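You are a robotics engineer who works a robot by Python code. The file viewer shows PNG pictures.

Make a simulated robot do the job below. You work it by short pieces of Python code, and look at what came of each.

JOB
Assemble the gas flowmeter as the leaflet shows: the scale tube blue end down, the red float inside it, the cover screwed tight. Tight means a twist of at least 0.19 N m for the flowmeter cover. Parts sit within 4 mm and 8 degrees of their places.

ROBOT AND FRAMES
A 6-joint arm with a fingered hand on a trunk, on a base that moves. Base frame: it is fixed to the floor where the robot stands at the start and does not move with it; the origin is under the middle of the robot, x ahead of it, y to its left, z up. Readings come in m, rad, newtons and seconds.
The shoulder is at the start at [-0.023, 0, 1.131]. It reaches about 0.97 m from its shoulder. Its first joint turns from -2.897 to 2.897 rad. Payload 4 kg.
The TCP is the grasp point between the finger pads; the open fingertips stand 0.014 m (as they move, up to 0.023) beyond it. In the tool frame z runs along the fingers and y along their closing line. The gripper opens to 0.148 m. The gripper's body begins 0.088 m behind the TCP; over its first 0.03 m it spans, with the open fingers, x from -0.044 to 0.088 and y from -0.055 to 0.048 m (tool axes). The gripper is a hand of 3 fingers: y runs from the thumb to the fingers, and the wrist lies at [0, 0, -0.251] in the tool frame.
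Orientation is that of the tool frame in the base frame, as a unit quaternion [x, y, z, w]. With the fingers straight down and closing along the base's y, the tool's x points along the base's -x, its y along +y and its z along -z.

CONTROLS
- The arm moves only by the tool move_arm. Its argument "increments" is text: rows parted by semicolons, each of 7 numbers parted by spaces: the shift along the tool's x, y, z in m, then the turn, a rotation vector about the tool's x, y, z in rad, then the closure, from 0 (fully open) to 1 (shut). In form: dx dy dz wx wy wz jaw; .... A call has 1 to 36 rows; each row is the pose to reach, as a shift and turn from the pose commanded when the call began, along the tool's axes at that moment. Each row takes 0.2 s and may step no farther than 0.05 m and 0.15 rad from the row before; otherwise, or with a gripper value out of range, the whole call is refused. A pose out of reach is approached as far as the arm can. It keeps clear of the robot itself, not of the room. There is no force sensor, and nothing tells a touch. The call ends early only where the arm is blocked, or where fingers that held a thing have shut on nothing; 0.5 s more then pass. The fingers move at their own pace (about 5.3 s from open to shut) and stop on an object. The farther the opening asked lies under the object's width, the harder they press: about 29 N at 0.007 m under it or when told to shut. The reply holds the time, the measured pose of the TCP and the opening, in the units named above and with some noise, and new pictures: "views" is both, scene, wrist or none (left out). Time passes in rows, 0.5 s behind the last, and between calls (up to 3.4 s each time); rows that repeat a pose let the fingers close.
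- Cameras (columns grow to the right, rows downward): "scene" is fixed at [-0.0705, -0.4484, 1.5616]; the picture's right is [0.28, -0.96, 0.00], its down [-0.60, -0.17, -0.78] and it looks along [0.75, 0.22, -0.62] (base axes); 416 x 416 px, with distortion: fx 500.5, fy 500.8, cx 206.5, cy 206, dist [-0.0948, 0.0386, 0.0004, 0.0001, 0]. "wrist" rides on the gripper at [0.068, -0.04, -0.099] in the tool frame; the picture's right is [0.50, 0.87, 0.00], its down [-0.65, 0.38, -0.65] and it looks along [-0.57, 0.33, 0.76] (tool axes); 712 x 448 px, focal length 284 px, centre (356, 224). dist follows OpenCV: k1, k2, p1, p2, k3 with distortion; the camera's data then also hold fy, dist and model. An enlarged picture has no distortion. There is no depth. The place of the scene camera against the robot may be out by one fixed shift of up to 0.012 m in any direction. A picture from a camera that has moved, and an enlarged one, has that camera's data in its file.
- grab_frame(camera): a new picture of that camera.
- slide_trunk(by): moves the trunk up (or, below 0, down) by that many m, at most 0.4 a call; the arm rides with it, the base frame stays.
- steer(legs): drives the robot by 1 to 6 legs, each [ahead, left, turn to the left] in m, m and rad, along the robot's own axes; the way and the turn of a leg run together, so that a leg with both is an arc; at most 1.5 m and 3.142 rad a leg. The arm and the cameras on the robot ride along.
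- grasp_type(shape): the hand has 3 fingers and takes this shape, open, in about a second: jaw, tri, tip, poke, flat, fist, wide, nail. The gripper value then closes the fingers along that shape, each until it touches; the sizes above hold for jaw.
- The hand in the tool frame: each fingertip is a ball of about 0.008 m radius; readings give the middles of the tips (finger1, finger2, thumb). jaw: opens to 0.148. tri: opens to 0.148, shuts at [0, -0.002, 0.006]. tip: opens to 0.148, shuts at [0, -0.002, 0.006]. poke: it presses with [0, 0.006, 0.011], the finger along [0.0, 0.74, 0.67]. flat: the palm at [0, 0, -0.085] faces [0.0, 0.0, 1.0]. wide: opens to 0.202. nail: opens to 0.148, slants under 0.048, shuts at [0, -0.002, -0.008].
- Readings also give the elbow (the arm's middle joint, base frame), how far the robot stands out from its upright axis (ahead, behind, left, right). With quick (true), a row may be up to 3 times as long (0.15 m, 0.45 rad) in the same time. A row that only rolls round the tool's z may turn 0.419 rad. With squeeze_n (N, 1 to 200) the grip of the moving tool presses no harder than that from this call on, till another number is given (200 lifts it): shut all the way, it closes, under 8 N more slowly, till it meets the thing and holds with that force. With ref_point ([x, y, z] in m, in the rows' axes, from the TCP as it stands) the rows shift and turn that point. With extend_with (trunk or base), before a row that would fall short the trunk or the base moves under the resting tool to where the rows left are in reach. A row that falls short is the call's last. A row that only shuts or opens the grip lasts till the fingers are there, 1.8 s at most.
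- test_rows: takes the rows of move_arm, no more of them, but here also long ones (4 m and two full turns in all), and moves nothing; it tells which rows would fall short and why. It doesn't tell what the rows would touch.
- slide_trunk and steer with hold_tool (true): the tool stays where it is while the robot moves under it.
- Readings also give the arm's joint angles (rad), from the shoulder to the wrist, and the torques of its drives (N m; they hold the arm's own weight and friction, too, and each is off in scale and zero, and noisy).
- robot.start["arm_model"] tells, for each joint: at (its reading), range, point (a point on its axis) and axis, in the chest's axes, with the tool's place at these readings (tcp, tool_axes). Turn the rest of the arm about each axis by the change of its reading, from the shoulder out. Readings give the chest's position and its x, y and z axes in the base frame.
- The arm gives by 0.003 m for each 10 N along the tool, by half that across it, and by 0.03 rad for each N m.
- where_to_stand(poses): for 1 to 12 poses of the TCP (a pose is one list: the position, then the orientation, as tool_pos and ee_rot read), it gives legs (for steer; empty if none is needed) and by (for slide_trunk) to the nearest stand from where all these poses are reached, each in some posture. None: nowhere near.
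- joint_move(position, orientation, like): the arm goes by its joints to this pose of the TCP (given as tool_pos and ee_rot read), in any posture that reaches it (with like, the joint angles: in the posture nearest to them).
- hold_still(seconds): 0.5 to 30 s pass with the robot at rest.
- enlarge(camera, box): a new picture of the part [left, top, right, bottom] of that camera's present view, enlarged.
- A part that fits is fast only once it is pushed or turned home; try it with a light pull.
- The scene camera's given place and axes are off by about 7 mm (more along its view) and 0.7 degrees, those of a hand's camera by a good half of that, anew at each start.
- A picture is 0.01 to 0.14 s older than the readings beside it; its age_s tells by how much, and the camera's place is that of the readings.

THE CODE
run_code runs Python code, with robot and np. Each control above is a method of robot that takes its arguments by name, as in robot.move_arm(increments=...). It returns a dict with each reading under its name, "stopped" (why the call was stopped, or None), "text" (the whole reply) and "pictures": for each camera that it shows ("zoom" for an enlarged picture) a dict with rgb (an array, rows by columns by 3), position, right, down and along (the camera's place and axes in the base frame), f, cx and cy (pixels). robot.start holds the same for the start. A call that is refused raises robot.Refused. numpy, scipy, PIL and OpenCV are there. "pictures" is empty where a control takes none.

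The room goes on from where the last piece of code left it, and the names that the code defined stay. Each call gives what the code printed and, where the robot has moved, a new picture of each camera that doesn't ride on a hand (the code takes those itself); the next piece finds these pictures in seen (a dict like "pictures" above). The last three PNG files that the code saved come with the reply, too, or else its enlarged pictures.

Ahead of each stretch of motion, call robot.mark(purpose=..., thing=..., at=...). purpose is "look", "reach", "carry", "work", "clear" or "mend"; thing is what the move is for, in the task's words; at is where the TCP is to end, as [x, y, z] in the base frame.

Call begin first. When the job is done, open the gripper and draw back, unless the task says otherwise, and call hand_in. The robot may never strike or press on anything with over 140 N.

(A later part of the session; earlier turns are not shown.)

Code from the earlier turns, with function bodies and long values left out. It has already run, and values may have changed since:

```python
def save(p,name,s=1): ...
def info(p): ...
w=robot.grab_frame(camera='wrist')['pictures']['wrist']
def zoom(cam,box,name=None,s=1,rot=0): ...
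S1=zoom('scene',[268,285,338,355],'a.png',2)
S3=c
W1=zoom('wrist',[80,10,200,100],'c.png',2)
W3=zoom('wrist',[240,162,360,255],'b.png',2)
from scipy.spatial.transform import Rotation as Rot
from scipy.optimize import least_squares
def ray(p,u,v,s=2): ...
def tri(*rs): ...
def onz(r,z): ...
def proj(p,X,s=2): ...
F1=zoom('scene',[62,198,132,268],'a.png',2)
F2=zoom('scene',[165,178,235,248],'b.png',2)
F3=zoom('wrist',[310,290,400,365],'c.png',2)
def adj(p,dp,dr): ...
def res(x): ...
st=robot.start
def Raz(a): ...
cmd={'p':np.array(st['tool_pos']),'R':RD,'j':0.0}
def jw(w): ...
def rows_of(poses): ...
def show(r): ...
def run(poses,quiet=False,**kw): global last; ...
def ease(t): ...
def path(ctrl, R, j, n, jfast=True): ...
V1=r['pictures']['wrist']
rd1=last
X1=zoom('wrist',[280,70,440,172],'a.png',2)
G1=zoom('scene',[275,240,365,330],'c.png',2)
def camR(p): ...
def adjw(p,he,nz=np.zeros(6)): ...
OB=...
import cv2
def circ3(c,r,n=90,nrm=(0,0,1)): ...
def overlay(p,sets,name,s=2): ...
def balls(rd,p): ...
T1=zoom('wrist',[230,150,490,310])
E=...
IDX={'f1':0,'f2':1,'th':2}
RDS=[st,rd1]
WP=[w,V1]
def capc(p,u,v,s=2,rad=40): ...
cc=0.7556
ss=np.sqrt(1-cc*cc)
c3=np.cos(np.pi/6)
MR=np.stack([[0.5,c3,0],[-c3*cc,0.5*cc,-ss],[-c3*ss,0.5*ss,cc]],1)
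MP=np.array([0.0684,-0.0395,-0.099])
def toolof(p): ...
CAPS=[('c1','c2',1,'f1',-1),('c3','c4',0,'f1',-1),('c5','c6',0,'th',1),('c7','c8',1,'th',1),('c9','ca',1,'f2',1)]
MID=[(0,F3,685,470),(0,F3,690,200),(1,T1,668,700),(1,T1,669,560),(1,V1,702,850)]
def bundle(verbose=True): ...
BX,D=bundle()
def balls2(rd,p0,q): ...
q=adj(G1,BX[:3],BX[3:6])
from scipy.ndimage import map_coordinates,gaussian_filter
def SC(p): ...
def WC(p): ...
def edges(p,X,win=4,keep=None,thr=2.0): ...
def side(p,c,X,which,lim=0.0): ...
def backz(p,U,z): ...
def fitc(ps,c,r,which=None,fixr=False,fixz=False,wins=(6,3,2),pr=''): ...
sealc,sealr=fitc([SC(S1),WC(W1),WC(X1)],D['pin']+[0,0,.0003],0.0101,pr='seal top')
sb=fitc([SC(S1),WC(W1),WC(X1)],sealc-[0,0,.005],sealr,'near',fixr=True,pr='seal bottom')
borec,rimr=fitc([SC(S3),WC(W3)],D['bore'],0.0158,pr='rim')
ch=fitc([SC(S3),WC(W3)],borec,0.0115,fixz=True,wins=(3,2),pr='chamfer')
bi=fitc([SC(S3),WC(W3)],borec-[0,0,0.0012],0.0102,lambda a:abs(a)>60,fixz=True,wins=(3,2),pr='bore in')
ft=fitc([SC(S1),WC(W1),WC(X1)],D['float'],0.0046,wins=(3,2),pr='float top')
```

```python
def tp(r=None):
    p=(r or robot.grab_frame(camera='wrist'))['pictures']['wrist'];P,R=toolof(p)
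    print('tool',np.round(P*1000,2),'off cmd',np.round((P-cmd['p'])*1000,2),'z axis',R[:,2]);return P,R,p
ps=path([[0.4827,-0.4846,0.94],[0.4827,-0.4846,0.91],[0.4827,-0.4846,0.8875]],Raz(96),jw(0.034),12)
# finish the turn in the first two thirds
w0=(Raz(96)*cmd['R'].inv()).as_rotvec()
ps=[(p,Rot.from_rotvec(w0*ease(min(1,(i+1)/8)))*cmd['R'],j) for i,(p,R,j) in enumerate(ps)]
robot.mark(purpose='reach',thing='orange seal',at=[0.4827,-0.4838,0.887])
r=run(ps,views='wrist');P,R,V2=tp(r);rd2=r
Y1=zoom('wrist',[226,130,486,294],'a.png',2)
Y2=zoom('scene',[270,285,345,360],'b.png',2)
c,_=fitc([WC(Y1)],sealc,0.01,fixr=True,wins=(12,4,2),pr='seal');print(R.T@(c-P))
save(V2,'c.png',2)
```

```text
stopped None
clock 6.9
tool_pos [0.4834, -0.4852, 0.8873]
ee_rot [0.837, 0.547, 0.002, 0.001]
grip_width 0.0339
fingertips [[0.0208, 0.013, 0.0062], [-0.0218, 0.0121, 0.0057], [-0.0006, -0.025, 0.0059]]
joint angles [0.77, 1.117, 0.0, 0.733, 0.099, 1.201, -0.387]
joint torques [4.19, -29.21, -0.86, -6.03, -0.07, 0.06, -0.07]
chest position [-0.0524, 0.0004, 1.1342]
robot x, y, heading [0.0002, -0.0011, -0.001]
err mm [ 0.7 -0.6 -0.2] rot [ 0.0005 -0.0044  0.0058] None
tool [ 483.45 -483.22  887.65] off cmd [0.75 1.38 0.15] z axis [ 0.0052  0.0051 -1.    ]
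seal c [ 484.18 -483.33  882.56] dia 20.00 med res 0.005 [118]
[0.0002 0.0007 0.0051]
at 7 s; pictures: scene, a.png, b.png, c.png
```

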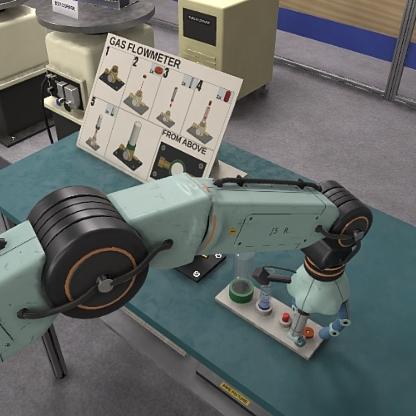

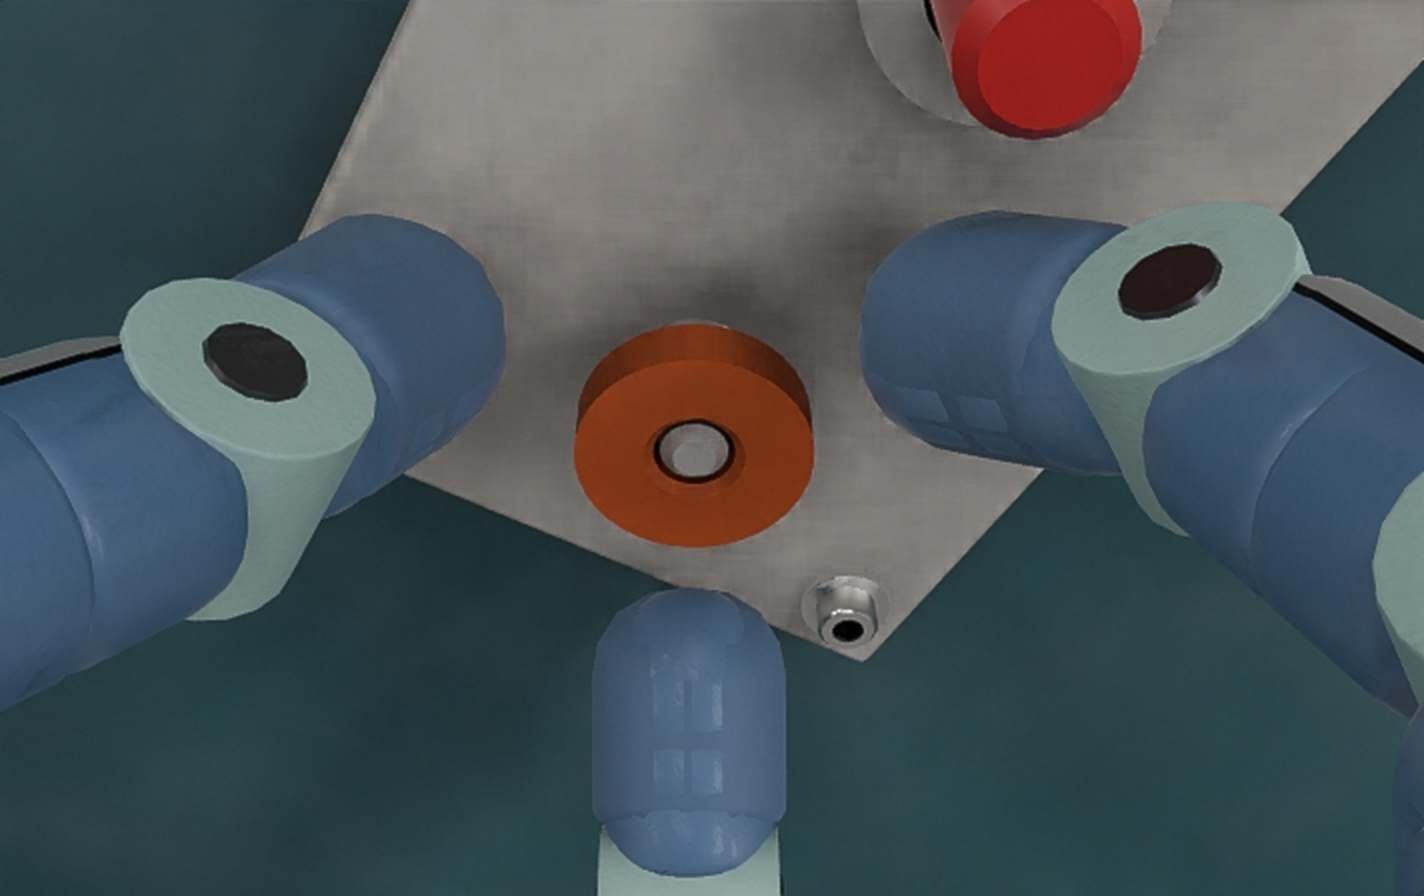

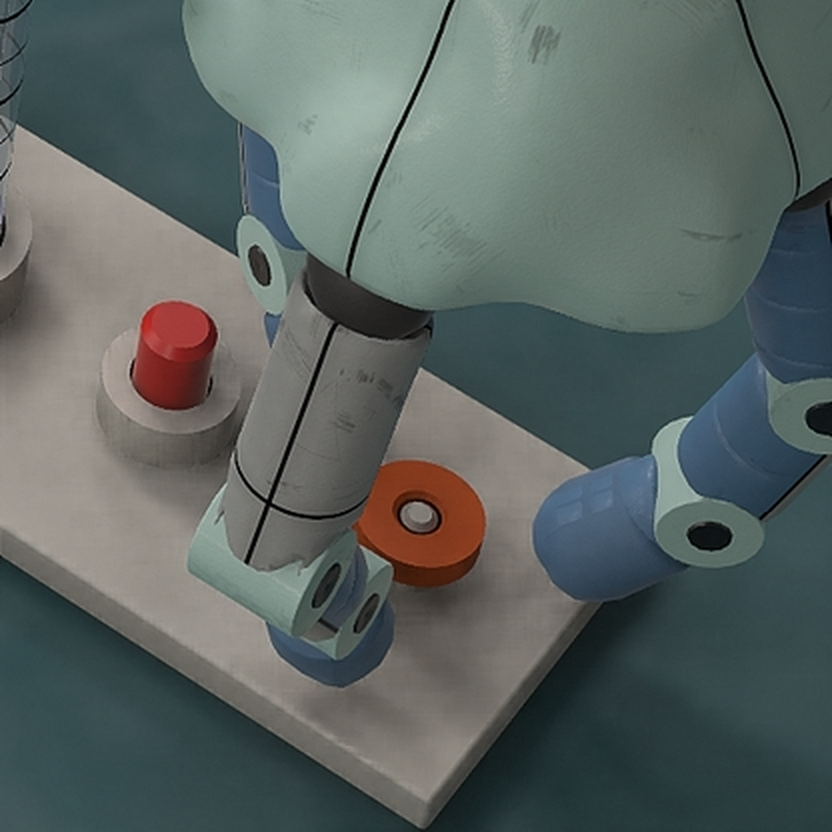

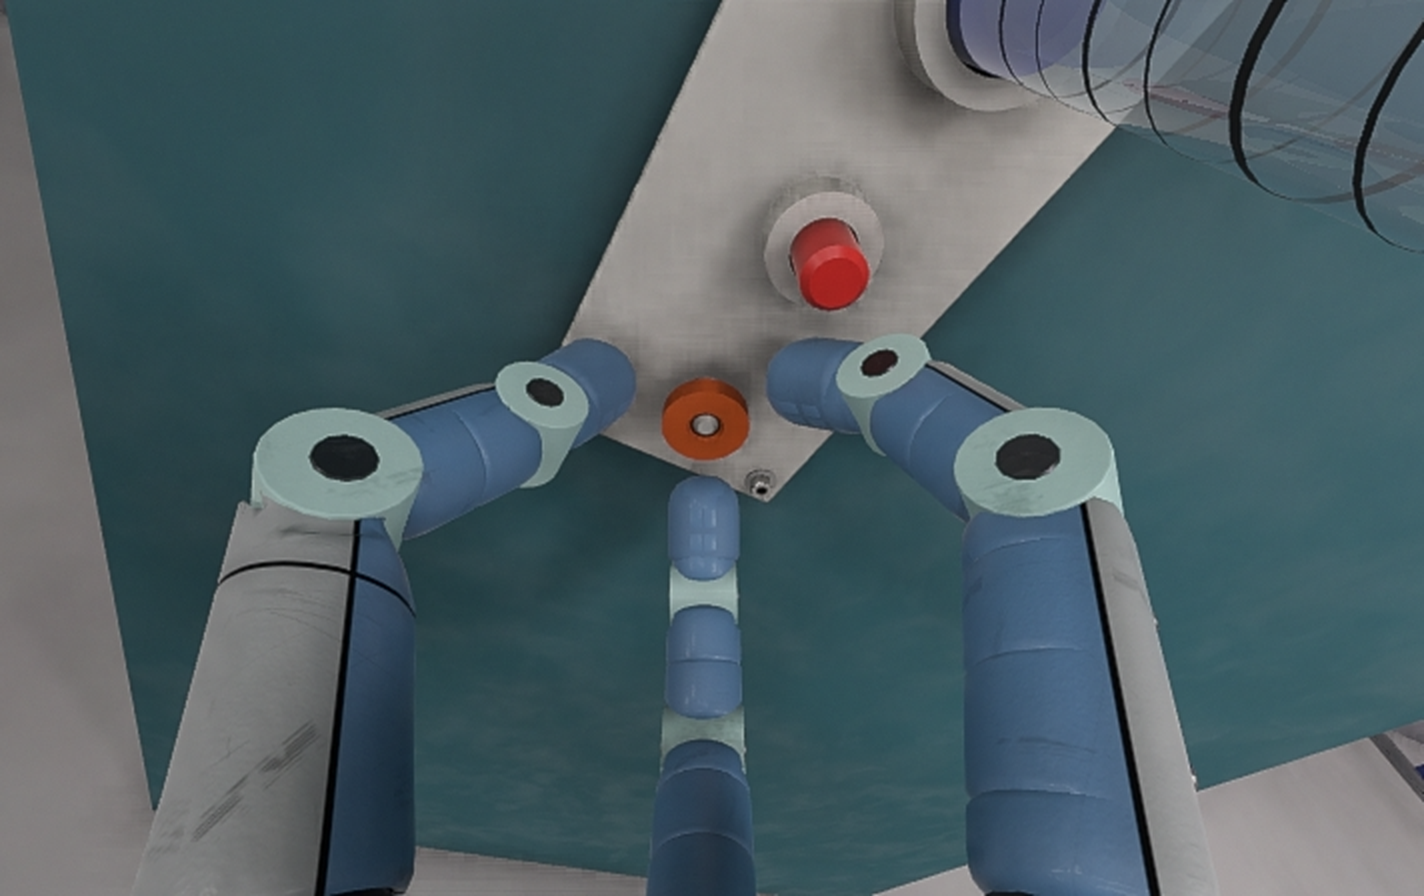

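```python
p=cmd['p']+[0.0004,0,-0.0005]
r=run([(p,cmd['R'],1.0)]*2,views='wrist',squeeze_n=6);P,R,V=tp(r)
Y1=zoom('wrist',[276,162,436,262],'a.png',2)
Y2=zoom('scene',[270,285,345,360],'b.png',2)
c,_=fitc([WC(Y1)],sealc,0.01,fixr=True,wins=(12,4,2),pr='seal');print(R.T@(c-P))
```

```text
stopped None
clock 8.3
tool_pos [0.4834, -0.4854, 0.8877]
ee_rot [0.837, 0.547, 0.002, 0.001]
grip_width 0.0176
fingertips [[0.0137, 0.0084, 0.0058], [-0.0131, 0.007, 0.0047], [0.0001, -0.0154, 0.0057]]
joint angles [0.771, 1.117, 0.0, 0.733, 0.099, 1.201, -0.387]
joint torques [3.88, -28.52, -0.99, -5.76, 0.04, 0.35, -0.06]
chest position [-0.0524, 0.0004, 1.1342]
robot x, y, heading [0.0002, -0.0011, -0.001]
err mm [ 0.3 -0.8  0.7] rot [ 0.0005 -0.0044  0.0058] None
tool [ 483.39 -483.43  887.96] off cmd [0.29 1.17 0.96] z axis [ 0.0055  0.0049 -1.    ]
seal c [ 484.08 -481.64  883.9 ] dia 20.00 med res 0.047 [51]
[ 0.0019 -0.0001  0.0041]
at 8 s; pictures: scene, a.png, b.png
```

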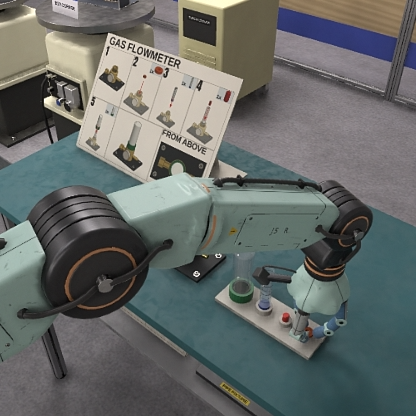

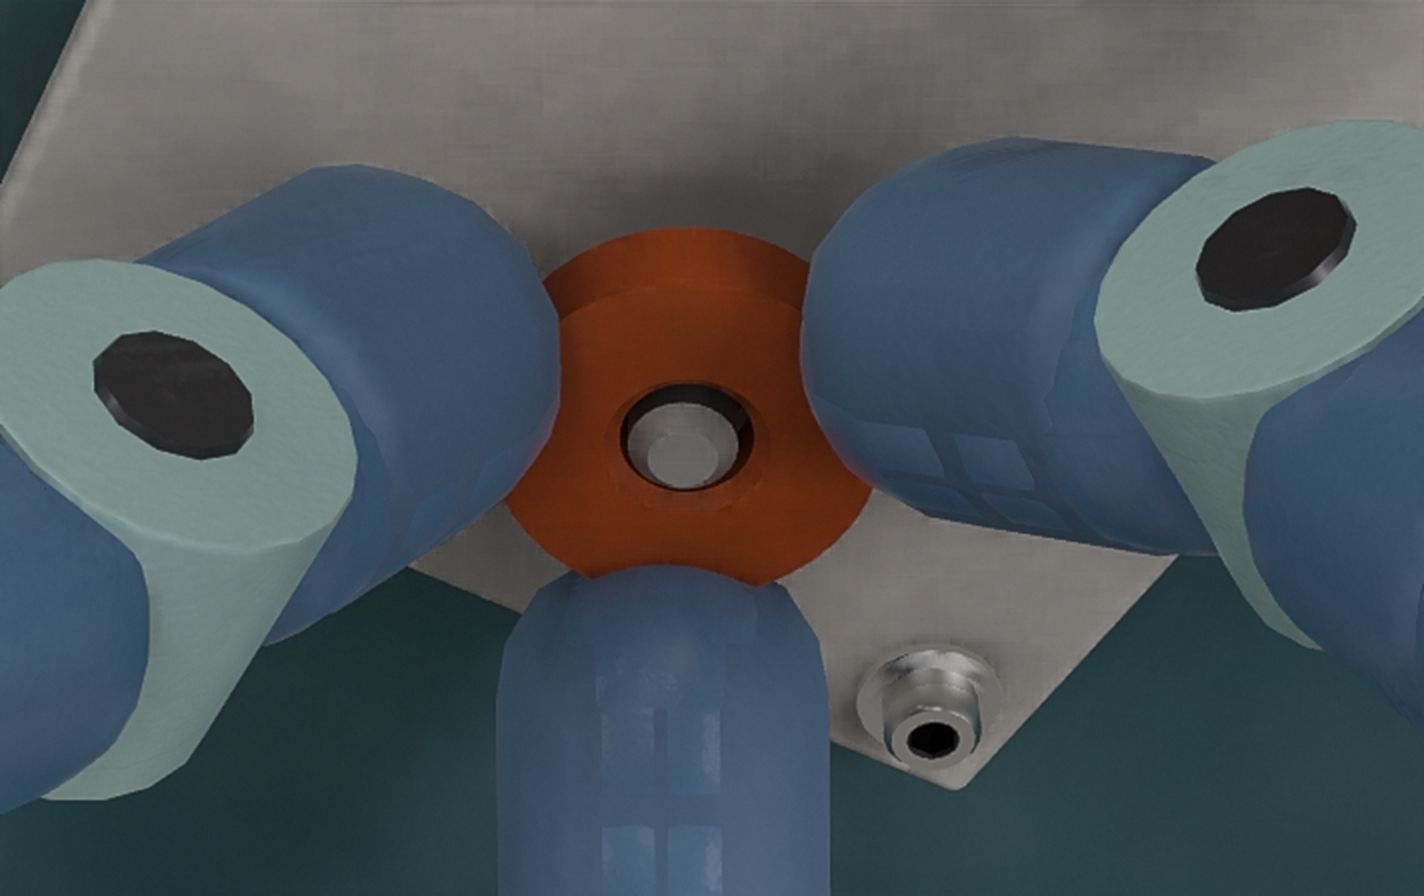

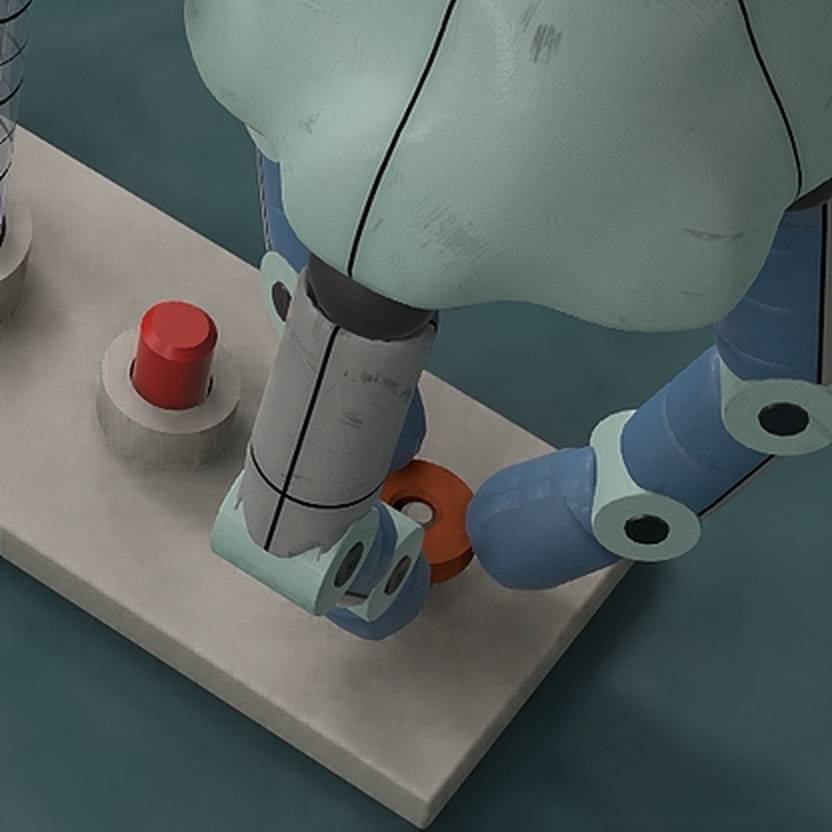

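```python
Y3=zoom('scene',[290,310,340,360]);q=SC(Y3)
c,_=fitc([q],sealc+[0,0.0008,0],0.01,lambda a:abs(a)>125,fixr=True,fixz=True,wins=(4,2),pr='seal')
overlay(q,balls2(r,V,q)+[circ3(c,0.01),circ3(c-[0,0,0.005],0.01)],'a.png',3)
save(Y3,'c.png',3)
q=WC(Y1);c2,_=fitc([q],sealc+[0.0004,0.0017,0.0004],0.01,lambda a:(abs(a)<30)|((abs(a)>112)&(abs(a)<145)),fixr=True,wins=(8,4,2),pr='seal')
print(R.T@(c2-P))
overlay(q,balls2(r,V,q)+[circ3(c2,0.01),circ3(c2-[0,0,0.005],0.01)],'b.png')
```

```text
seal c [ 483.89 -483.74  882.12] dia 20.00 med res 0.021 [28]
seal c [ 484.08 -481.59  883.94] dia 20.00 med res 0.039 [35]
[ 0.0019 -0.0001  0.004 ]
at 8 s; pictures: a.png, c.png, b.png
```

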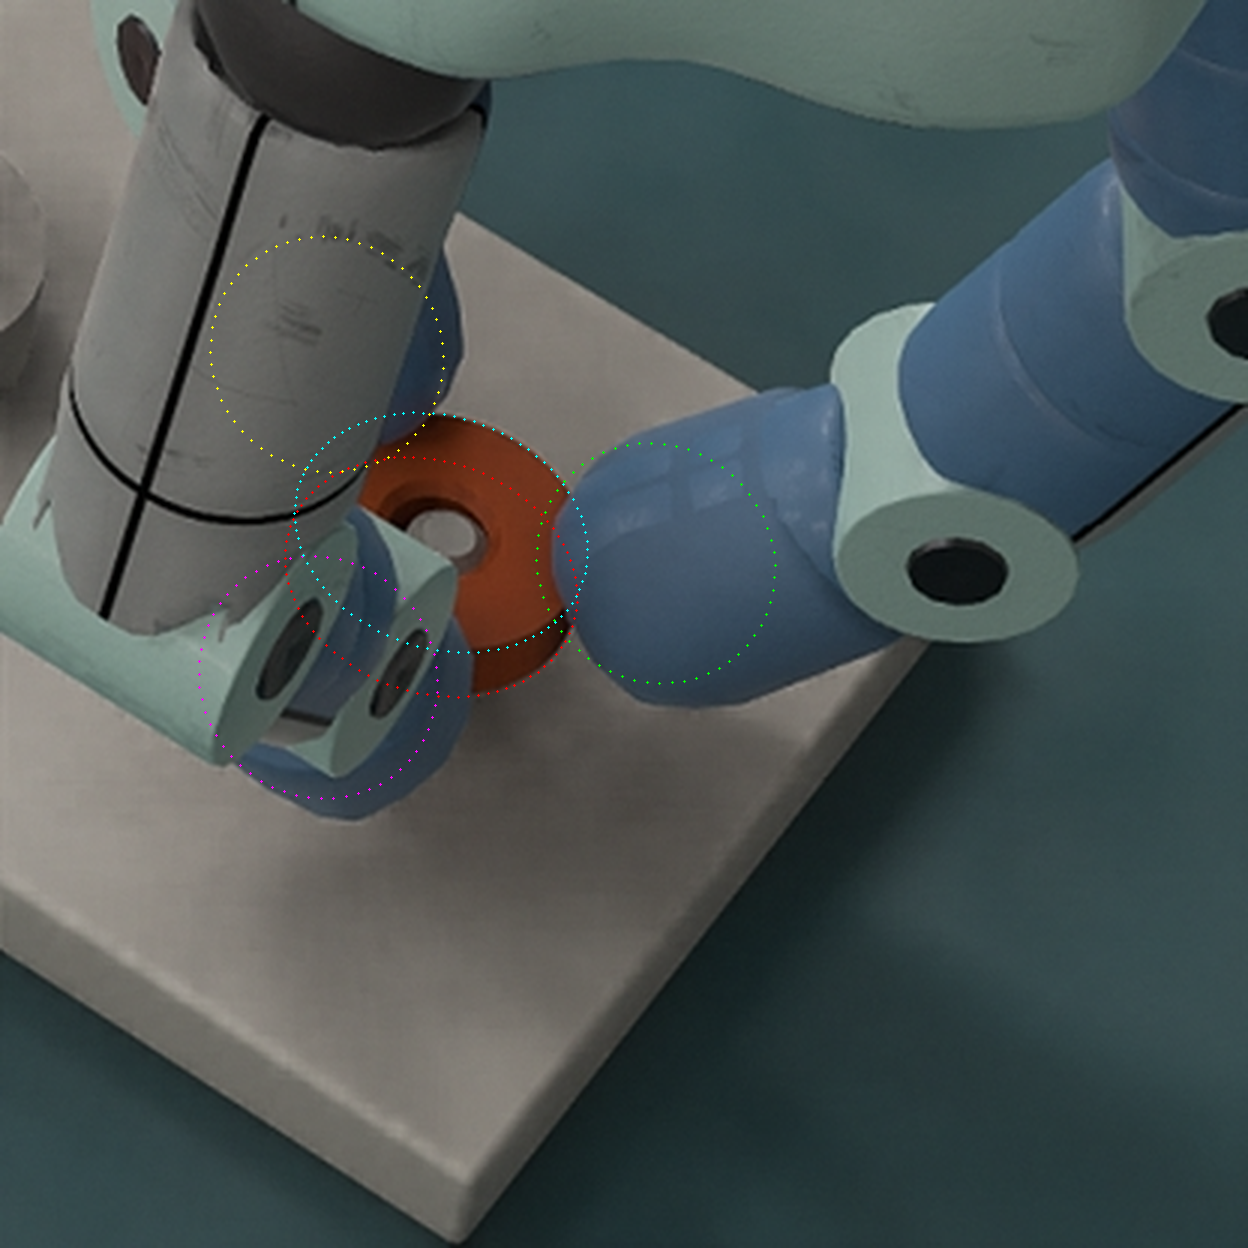

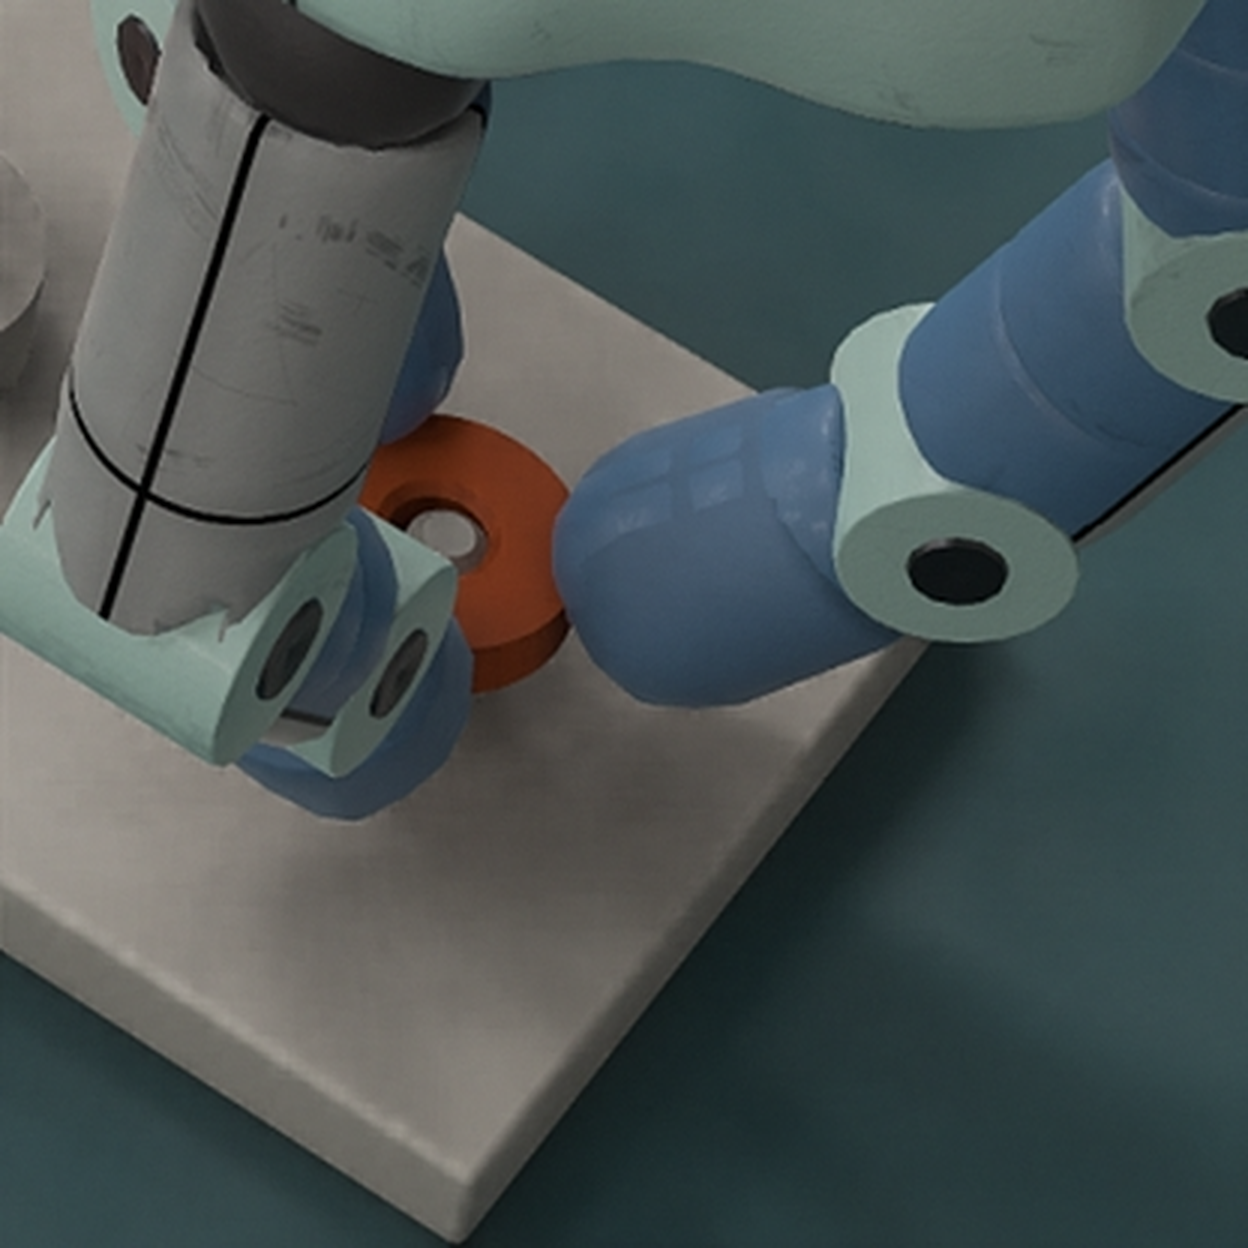

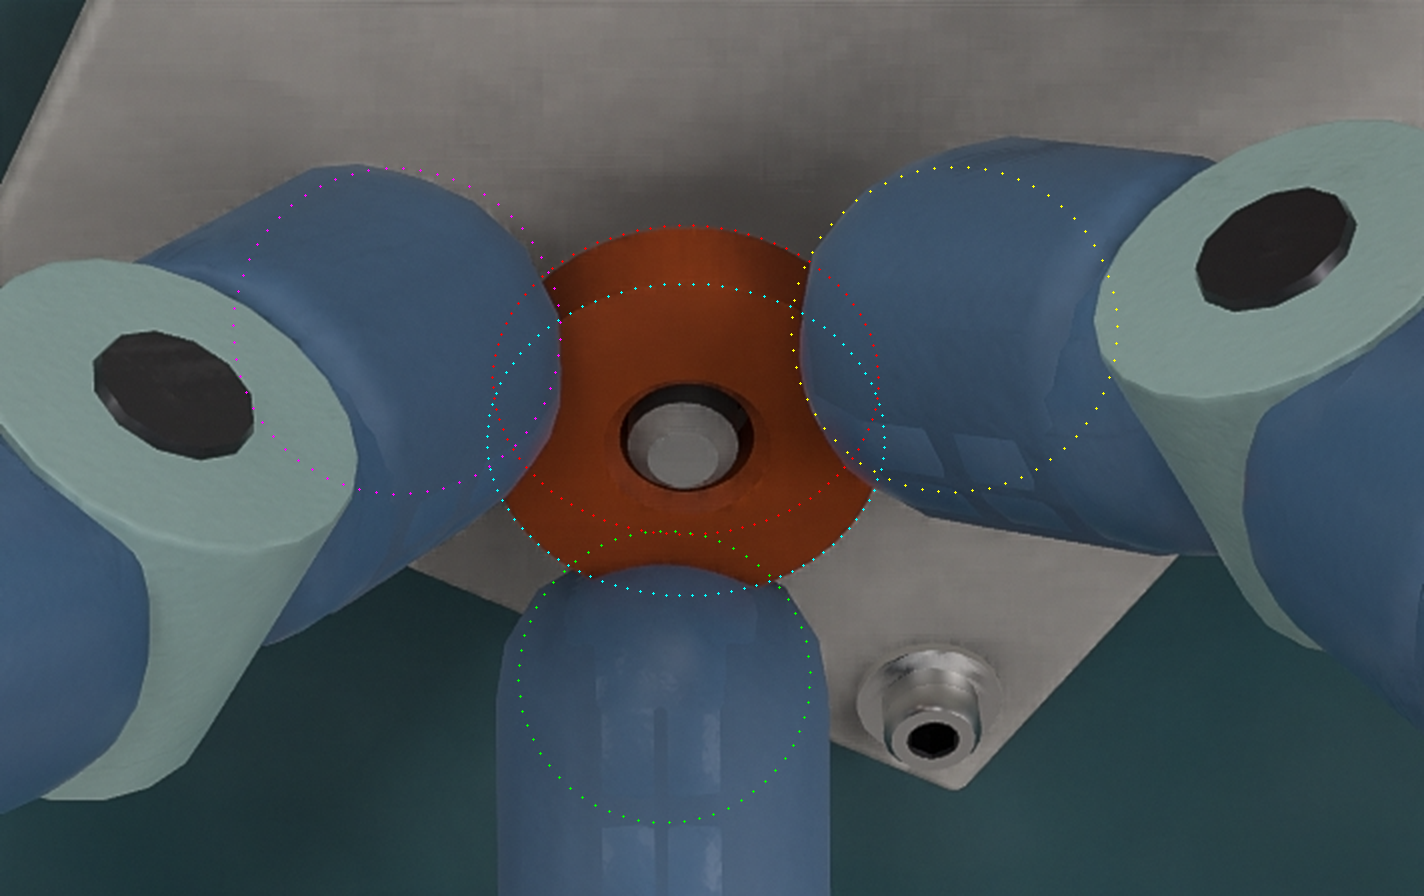

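```python
robot.mark(purpose='carry',thing='orange seal',at=[0.623,-0.223,0.95])
r=run(path([cmd['p']+[0,0,0.014]],cmd['R'],1.0,4),views='wrist');P,R,V=tp(r)
Y1=zoom('wrist',[276,162,436,262],'a.png',2)
Y2=zoom('scene',[275,295,345,365],'b.png',2)
vis=lambda a:(abs(a)<30)|((abs(a)>112)&(abs(a)<145))
c,_=fitc([WC(Y1)],P+R@[0.0012,0.0002,0.005],0.01,vis,fixr=True,wins=(10,4,2),pr='seal');print(R.T@(c-P))
```

```text
stopped stopped in row 4: the held thing left the tool; the commanded pose is now the measured one
clock 9.7
tool_pos [0.4826, -0.4845, 0.9012]
ee_rot [0.837, 0.547, 0.002, 0.001]
grip_width 0.0012
fingertips [[0.0094, 0.0052, 0.0061], [-0.0065, 0.0031, 0.0063], [-0.0009, -0.0088, 0.0066]]
joint angles [0.773, 1.098, 0.0, 0.73, 0.099, 1.223, -0.389]
joint torques [4.2, -28.24, -0.77, -6.14, -0.05, 0.15, -0.05]
chest position [-0.0525, 0.0005, 1.1342]
robot x, y, heading [0.0002, -0.0011, -0.001]
err mm [-0.5  0.1  0.2] rot [ 0.0005 -0.0044  0.0058] stopped in row 4: the held thing left the tool; the commanded pose is now the measured one
tool [ 482.49 -484.02  901.91] off cmd [-0.61  0.58  0.91] z axis [ 0.0032  0.004  -1.    ]
seal c [ 483.01 -481.6   897.62] dia 20.00 med res 0.042 [6]
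[ 0.0024 -0.0005  0.0043]
at 10 s; pictures: scene, a.png, b.png
```

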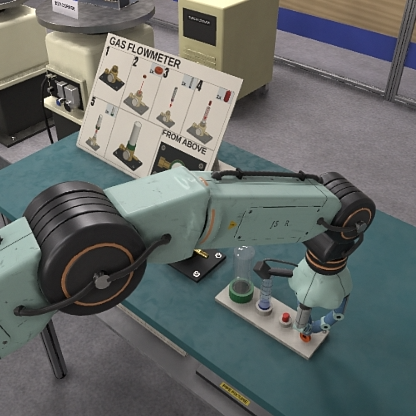

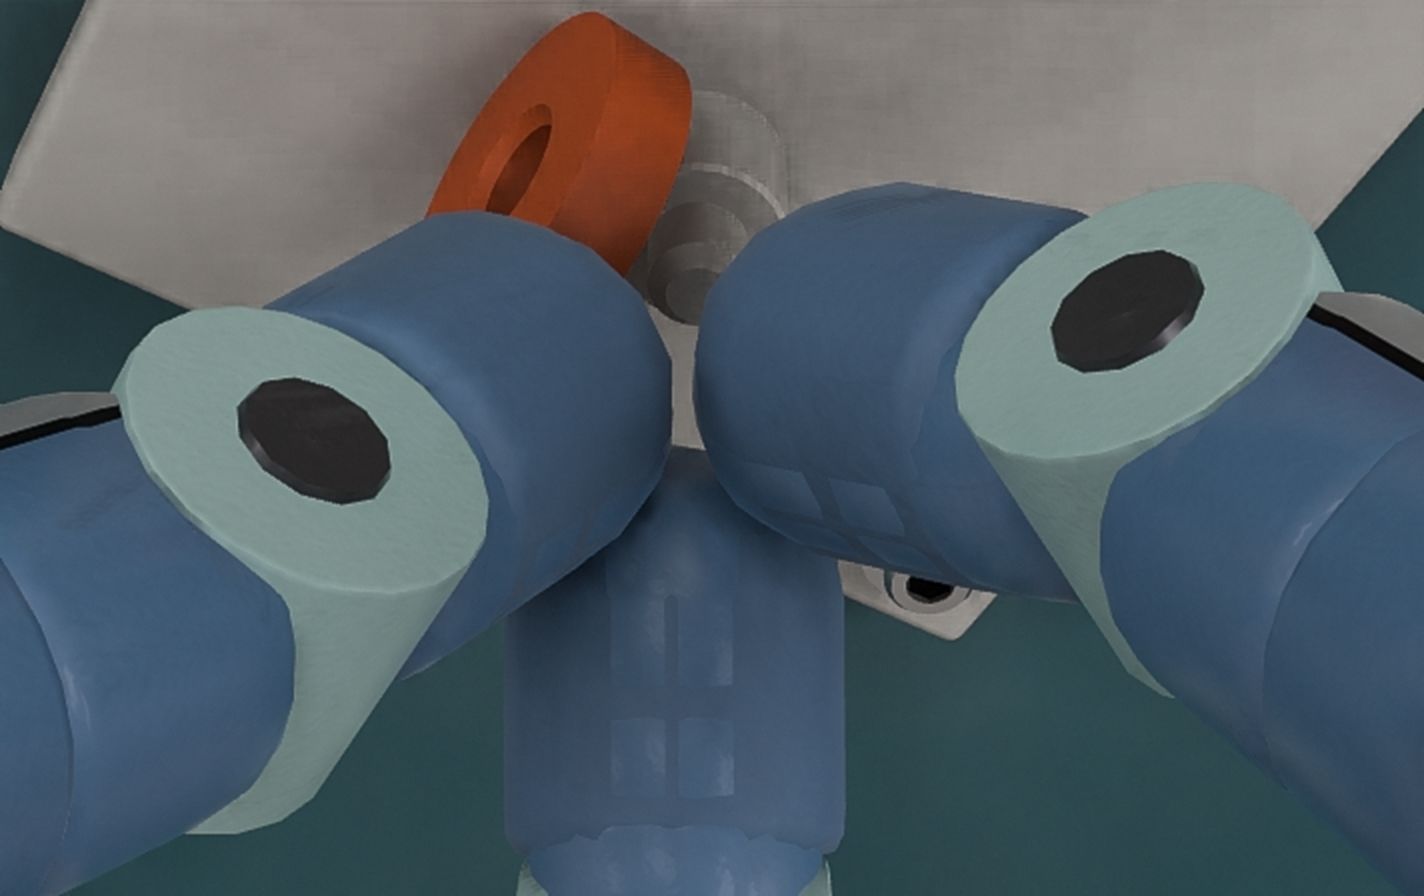

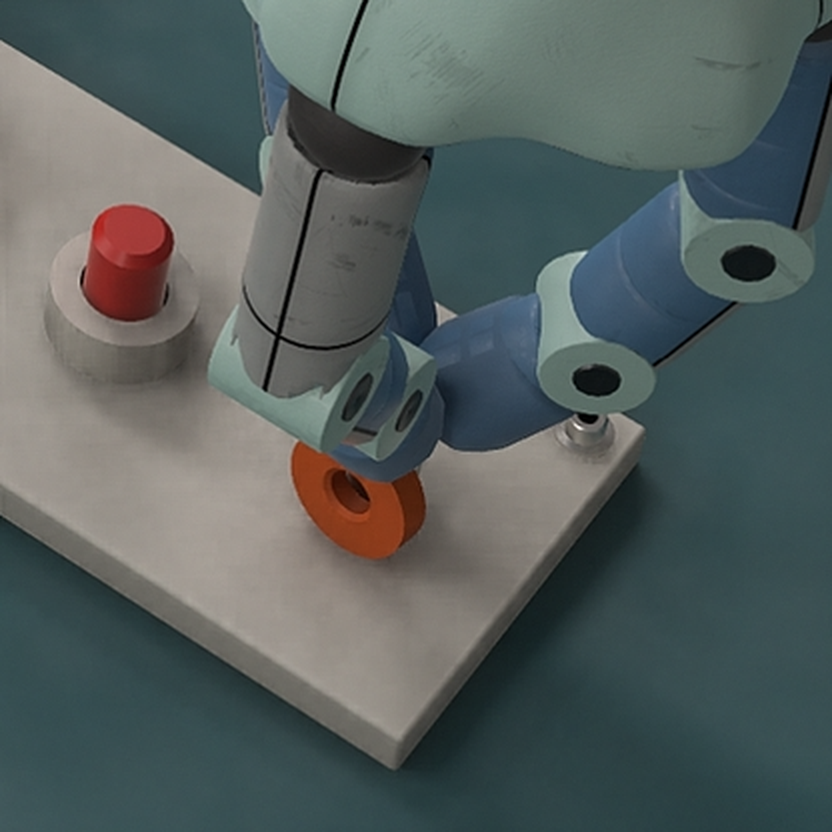

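```python
Pm,Rm=P,R
cmd['p']=P.copy();cmd['R']=Rot.from_matrix(R)
Z1=zoom('wrist',[283,140,403,215]);Z2=zoom('scene',[285,312,333,360])
def fit3(ps,c,n,r,keeps,wins=(8,4,2),circs=None,pr=''):
    # circs: list of (picture index, depth along -n, radius, keep function on pixels)
    x=np.r_[c,n[0]/n[2],n[1]/n[2]]
    def cn(x):
        n=np.array([x[3],x[4],1]);return x[:3],n/np.linalg.norm(n)
    for win in wins:
        c,n=cn(x);Es=[]
        for i,dz,rr,kf in circs:
            X=circ3(c-dz*n,rr,160,n);Es.append(edges(ps[i],X,win,kf(proj(ps[i],X))))
        def f(y):
            c,n=cn(y);o=[]
            for (i,dz,rr,kf),U in zip(circs,Es):
                p=ps[i];d=p['along']+np.outer((U[:,0]-p['cx'])/p['f'],p['right'])+np.outer((U[:,1]-p['cy'])/p['f'],p['down'])
                cc=c-dz*n;X=p['position']+d*(((cc-p['position'])@n)/(d@n))[:,None];o.append(np.linalg.norm(X-cc,axis=1)-rr)
            return np.concatenate(o)*1000
        s=least_squares(f,x,loss='cauchy',f_scale=0.1,x_scale=[.001]*3+[.1]*2);x=s.x
    c,n=cn(x);print(pr,np.round(c*1000,2),n,'tilt',np.degrees(np.arccos(n[2])),'az',np.degrees(np.arctan2(n[1],n[0])),np.median(abs(s.fun)),[len(e) for e in Es]);return c,n
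qa,qb=WC(Y1),SC(Y2)
pa=[(427,215),(470,125),(530,45),(590,12),(615,50),(603,120),(555,225)];pb=[(292,465),(300,500),(335,543),(380,558),(400,542),(404,515),(393,483)]
def f(y):
    n=np.array([y[3],y[4],1]);o=[]
    X=circ3(y[:3],0.01,2000,n)
    for q,pp in((qa,pa),(qb,pb)):
        U=proj(q,X);o+=[np.linalg.norm(U-u,axis=1).min() for u in pp]
    return o
c0=tri(ray(qa,510,165),ray(qb,347,491))[0];print(c0)
s=least_squares(f,np.r_[c0,-1.4,0.5],x_scale=[.001]*3+[.1]*2,diff_step=1e-4);print(s.x,s.cost)
n=np.array([s.x[3],s.x[4],1]);n/=np.linalg.norm(n);c=s.x[:3];print('tilt',np.degrees(np.arccos(n[2])),'az',np.degrees(np.arctan2(n[1],n[0])))
lc,ln=c,n
sets=[circ3(c,0.01,90,n),circ3(c-0.005*n,0.01,90,n),circ3(c-0.001*n,0.0035,40,n),circ3(c-0.005*n,0.0035,40,n),circ3([*D['pin'][:2],0.877],0.005,40),circ3([*D['pin'][:2],0.869],0.005,40)]
print('lowest',sets[1][sets[1][:,2].argmin()],'highest',sets[0][sets[0][:,2].argmax()])
overlay(WC(Z1),sets,'a.png');overlay(SC(Z2),sets,'b.png',3);save(Z2,'c.png',3)
```

```text
[ 0.4734 -0.4792  0.879 ]
[ 0.473  -0.4796  0.8786 -8.9114  5.2863] 45.89625841337635
tilt 84.48733896852069 az 149.32327051516924
lowest [ 0.4766 -0.4815  0.8681] highest [ 0.4738 -0.4802  0.8885]
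at 10 s; pictures: a.png, b.png, c.png
```

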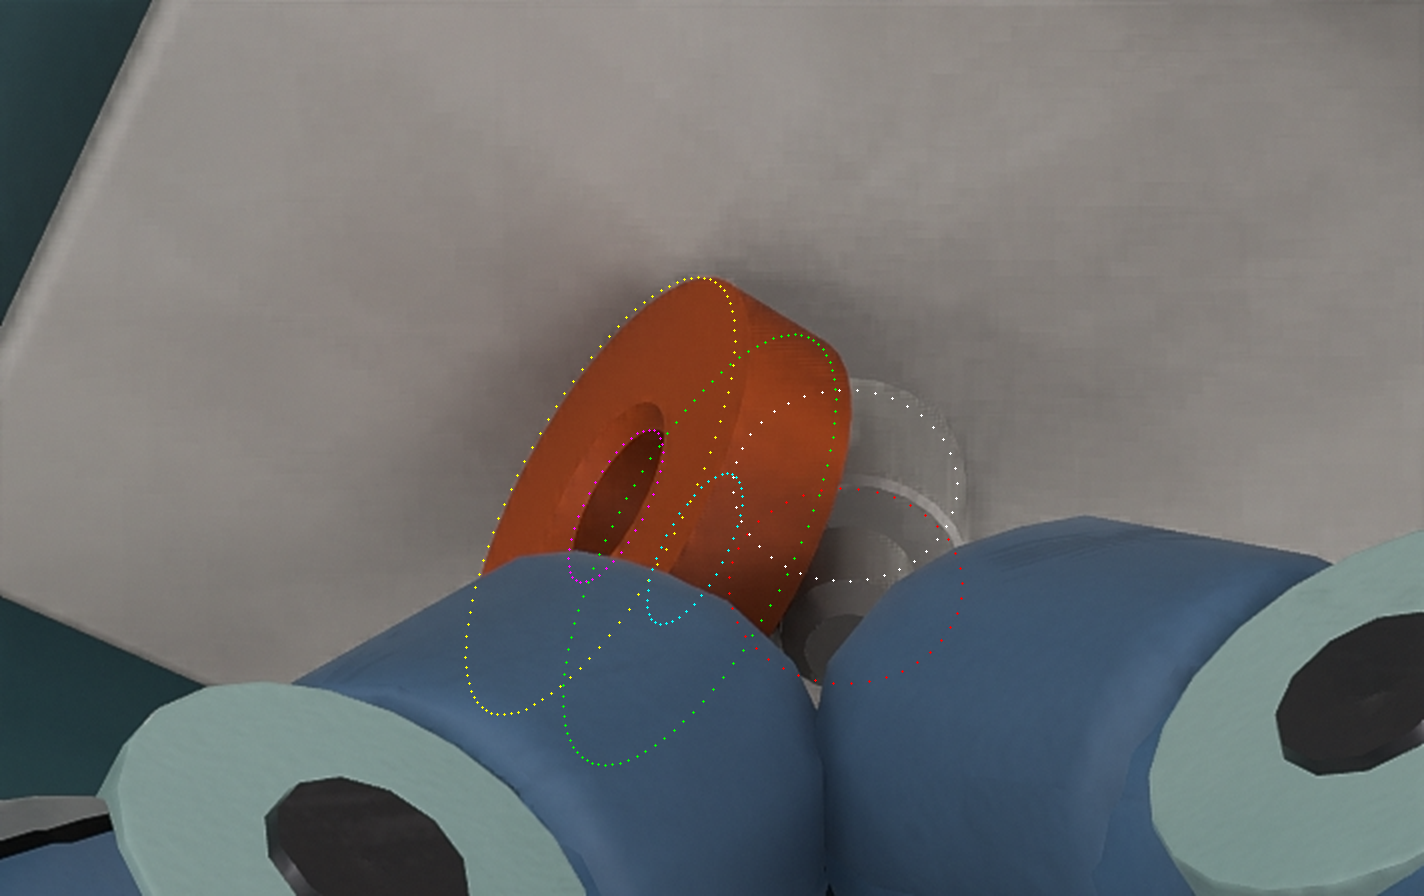

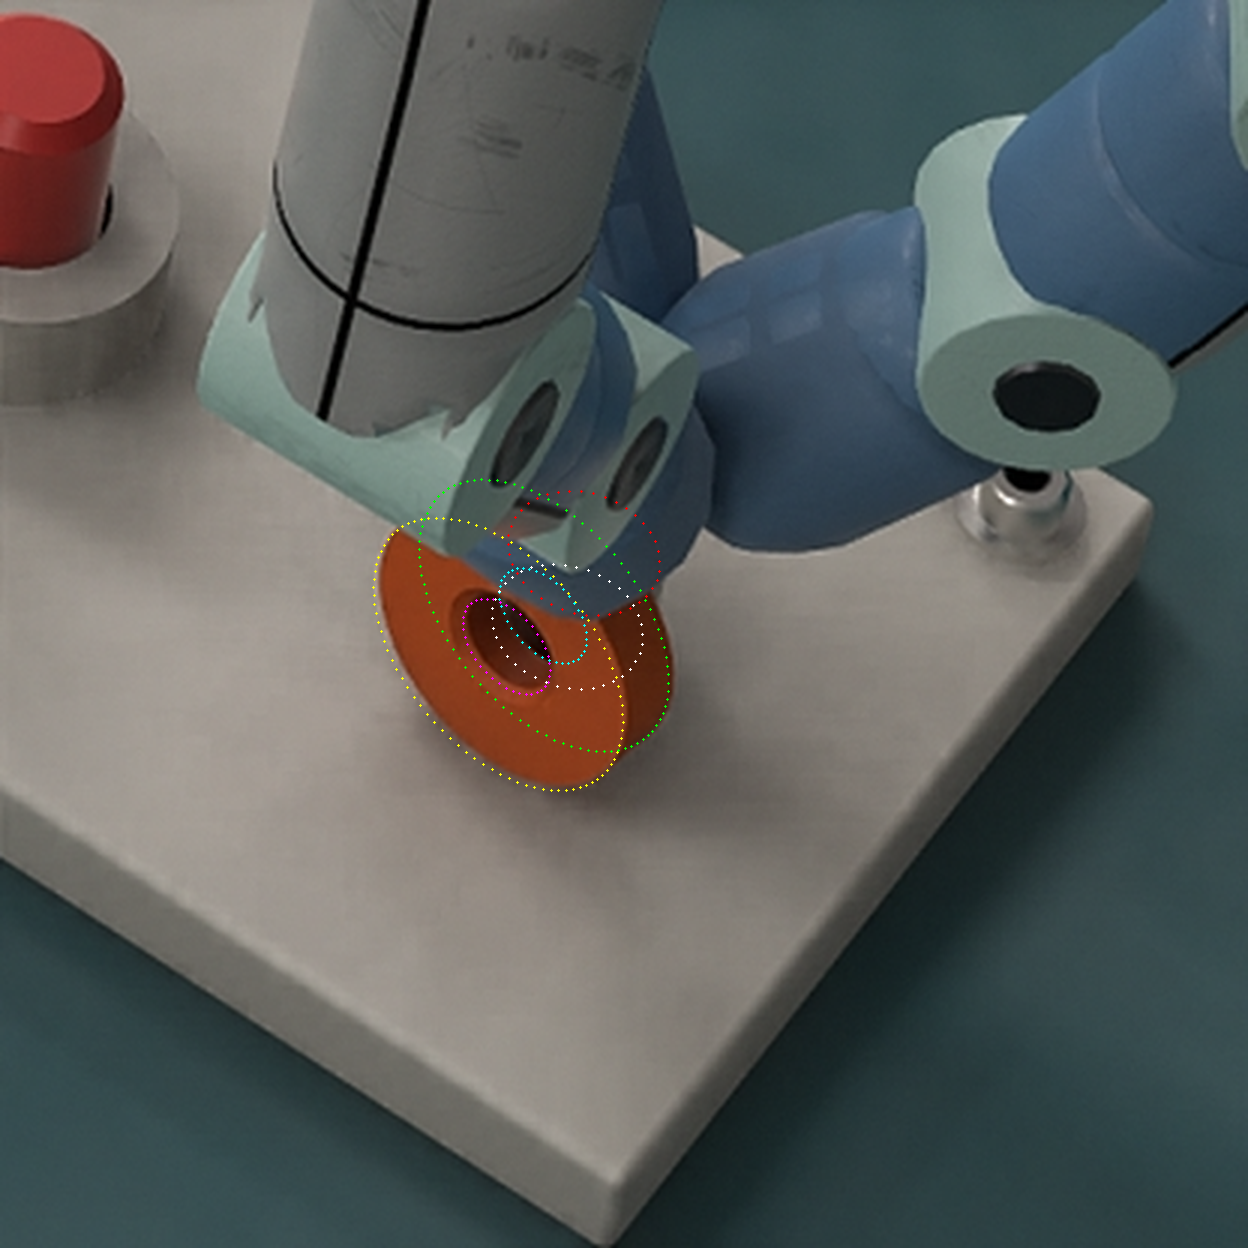

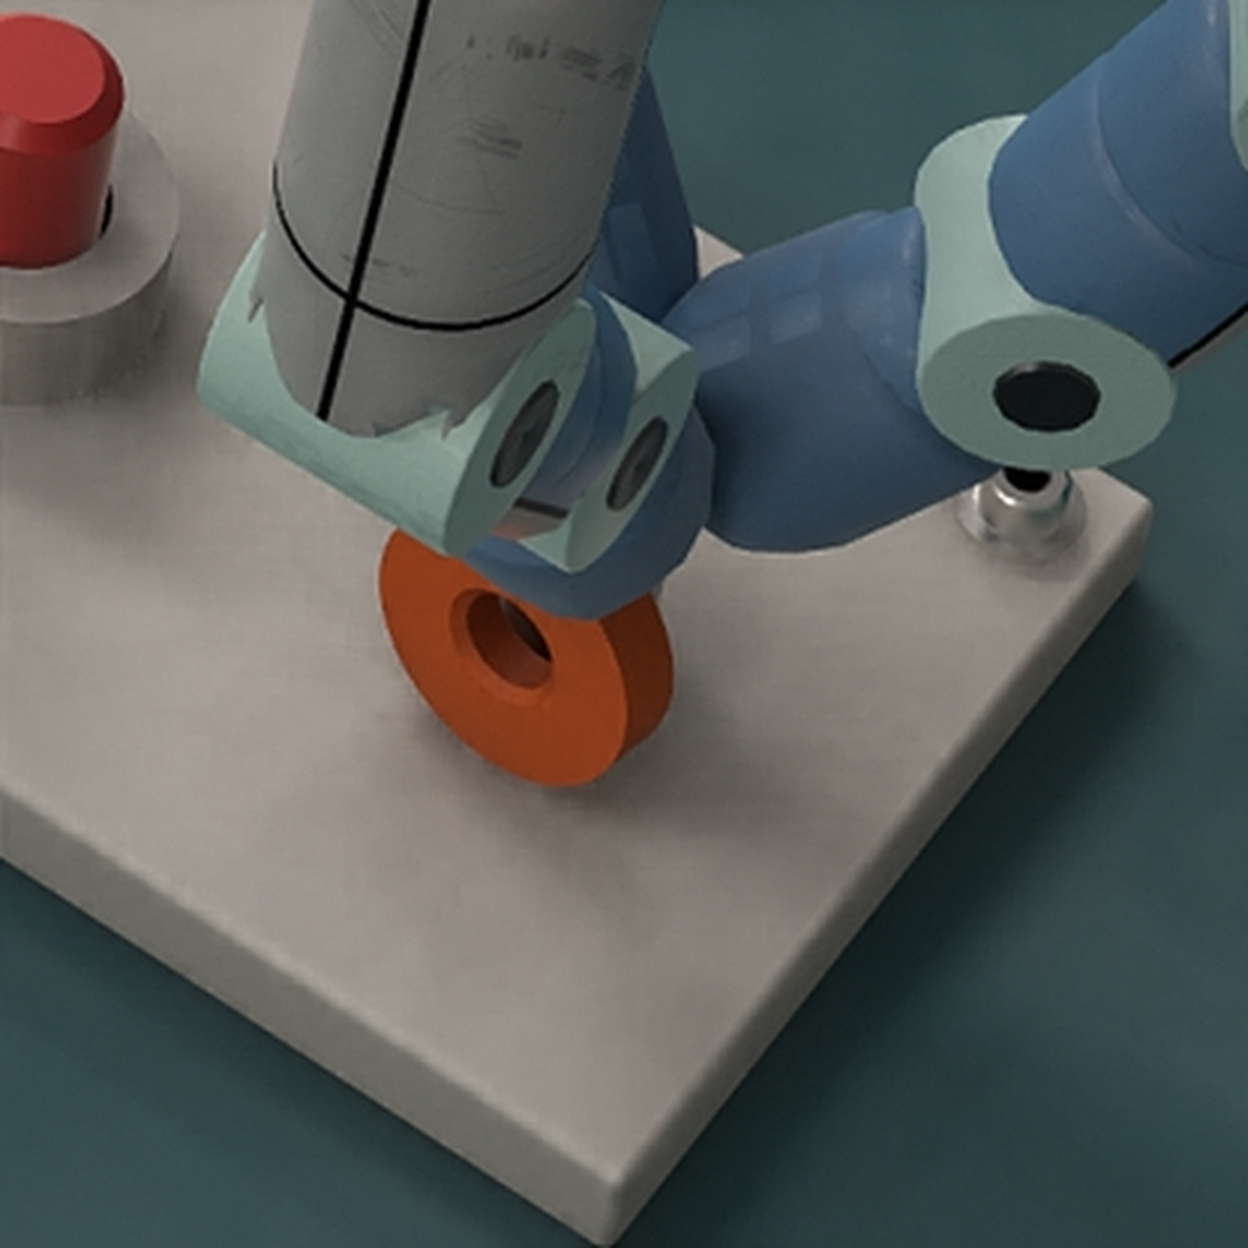

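```python
robot.mark(purpose='mend',thing='orange seal',at=[0.478,-0.481,0.912])
p1=cmd['p']+[0,0,0.004];p2=cmd['p']+[-0.001,0.0005,0.009];p3=np.array([0.4785,-0.482,0.913])
r=run([(p1,cmd['R'],1.0),(p2,cmd['R'],1.0),((p2+p3)/2+[0,0,0.001],Raz(93),jw(0.021)),(p3,Raz(90),jw(0.021)),(p3,Raz(90),jw(0.021))],views='wrist');P,R,V=tp(r)
Z1=zoom('wrist',[283,140,423,228],'a.png',2);Z2=zoom('scene',[280,305,335,360],'b.png',3)
```

```text
stopped None
clock 11.2
tool_pos [0.4785, -0.4836, 0.9125]
ee_rot [0.866, 0.501, 0.0, 0.0]
grip_width 0.0196
fingertips [[0.0157, 0.0092, 0.006], [-0.0156, 0.0088, 0.0059], [-0.0002, -0.0192, 0.0065]]
joint angles [0.775, 1.066, 0.0, 0.764, 0.094, 1.222, -0.281]
joint torques [4.14, -29.48, -0.89, -6.21, -0.05, 0.08, -0.11]
chest position [-0.0524, 0.0003, 1.1342]
robot x, y, heading [0.0002, -0.0011, -0.001]
err mm [ 0.  -1.6 -0.5] rot [0.     0.     0.0018] None
tool [ 478.23 -482.13  913.07] off cmd [-0.27 -0.13  0.07] z axis [-0.002   0.0016 -1.    ]
at 11 s; pictures: scene, a.png, b.png
```

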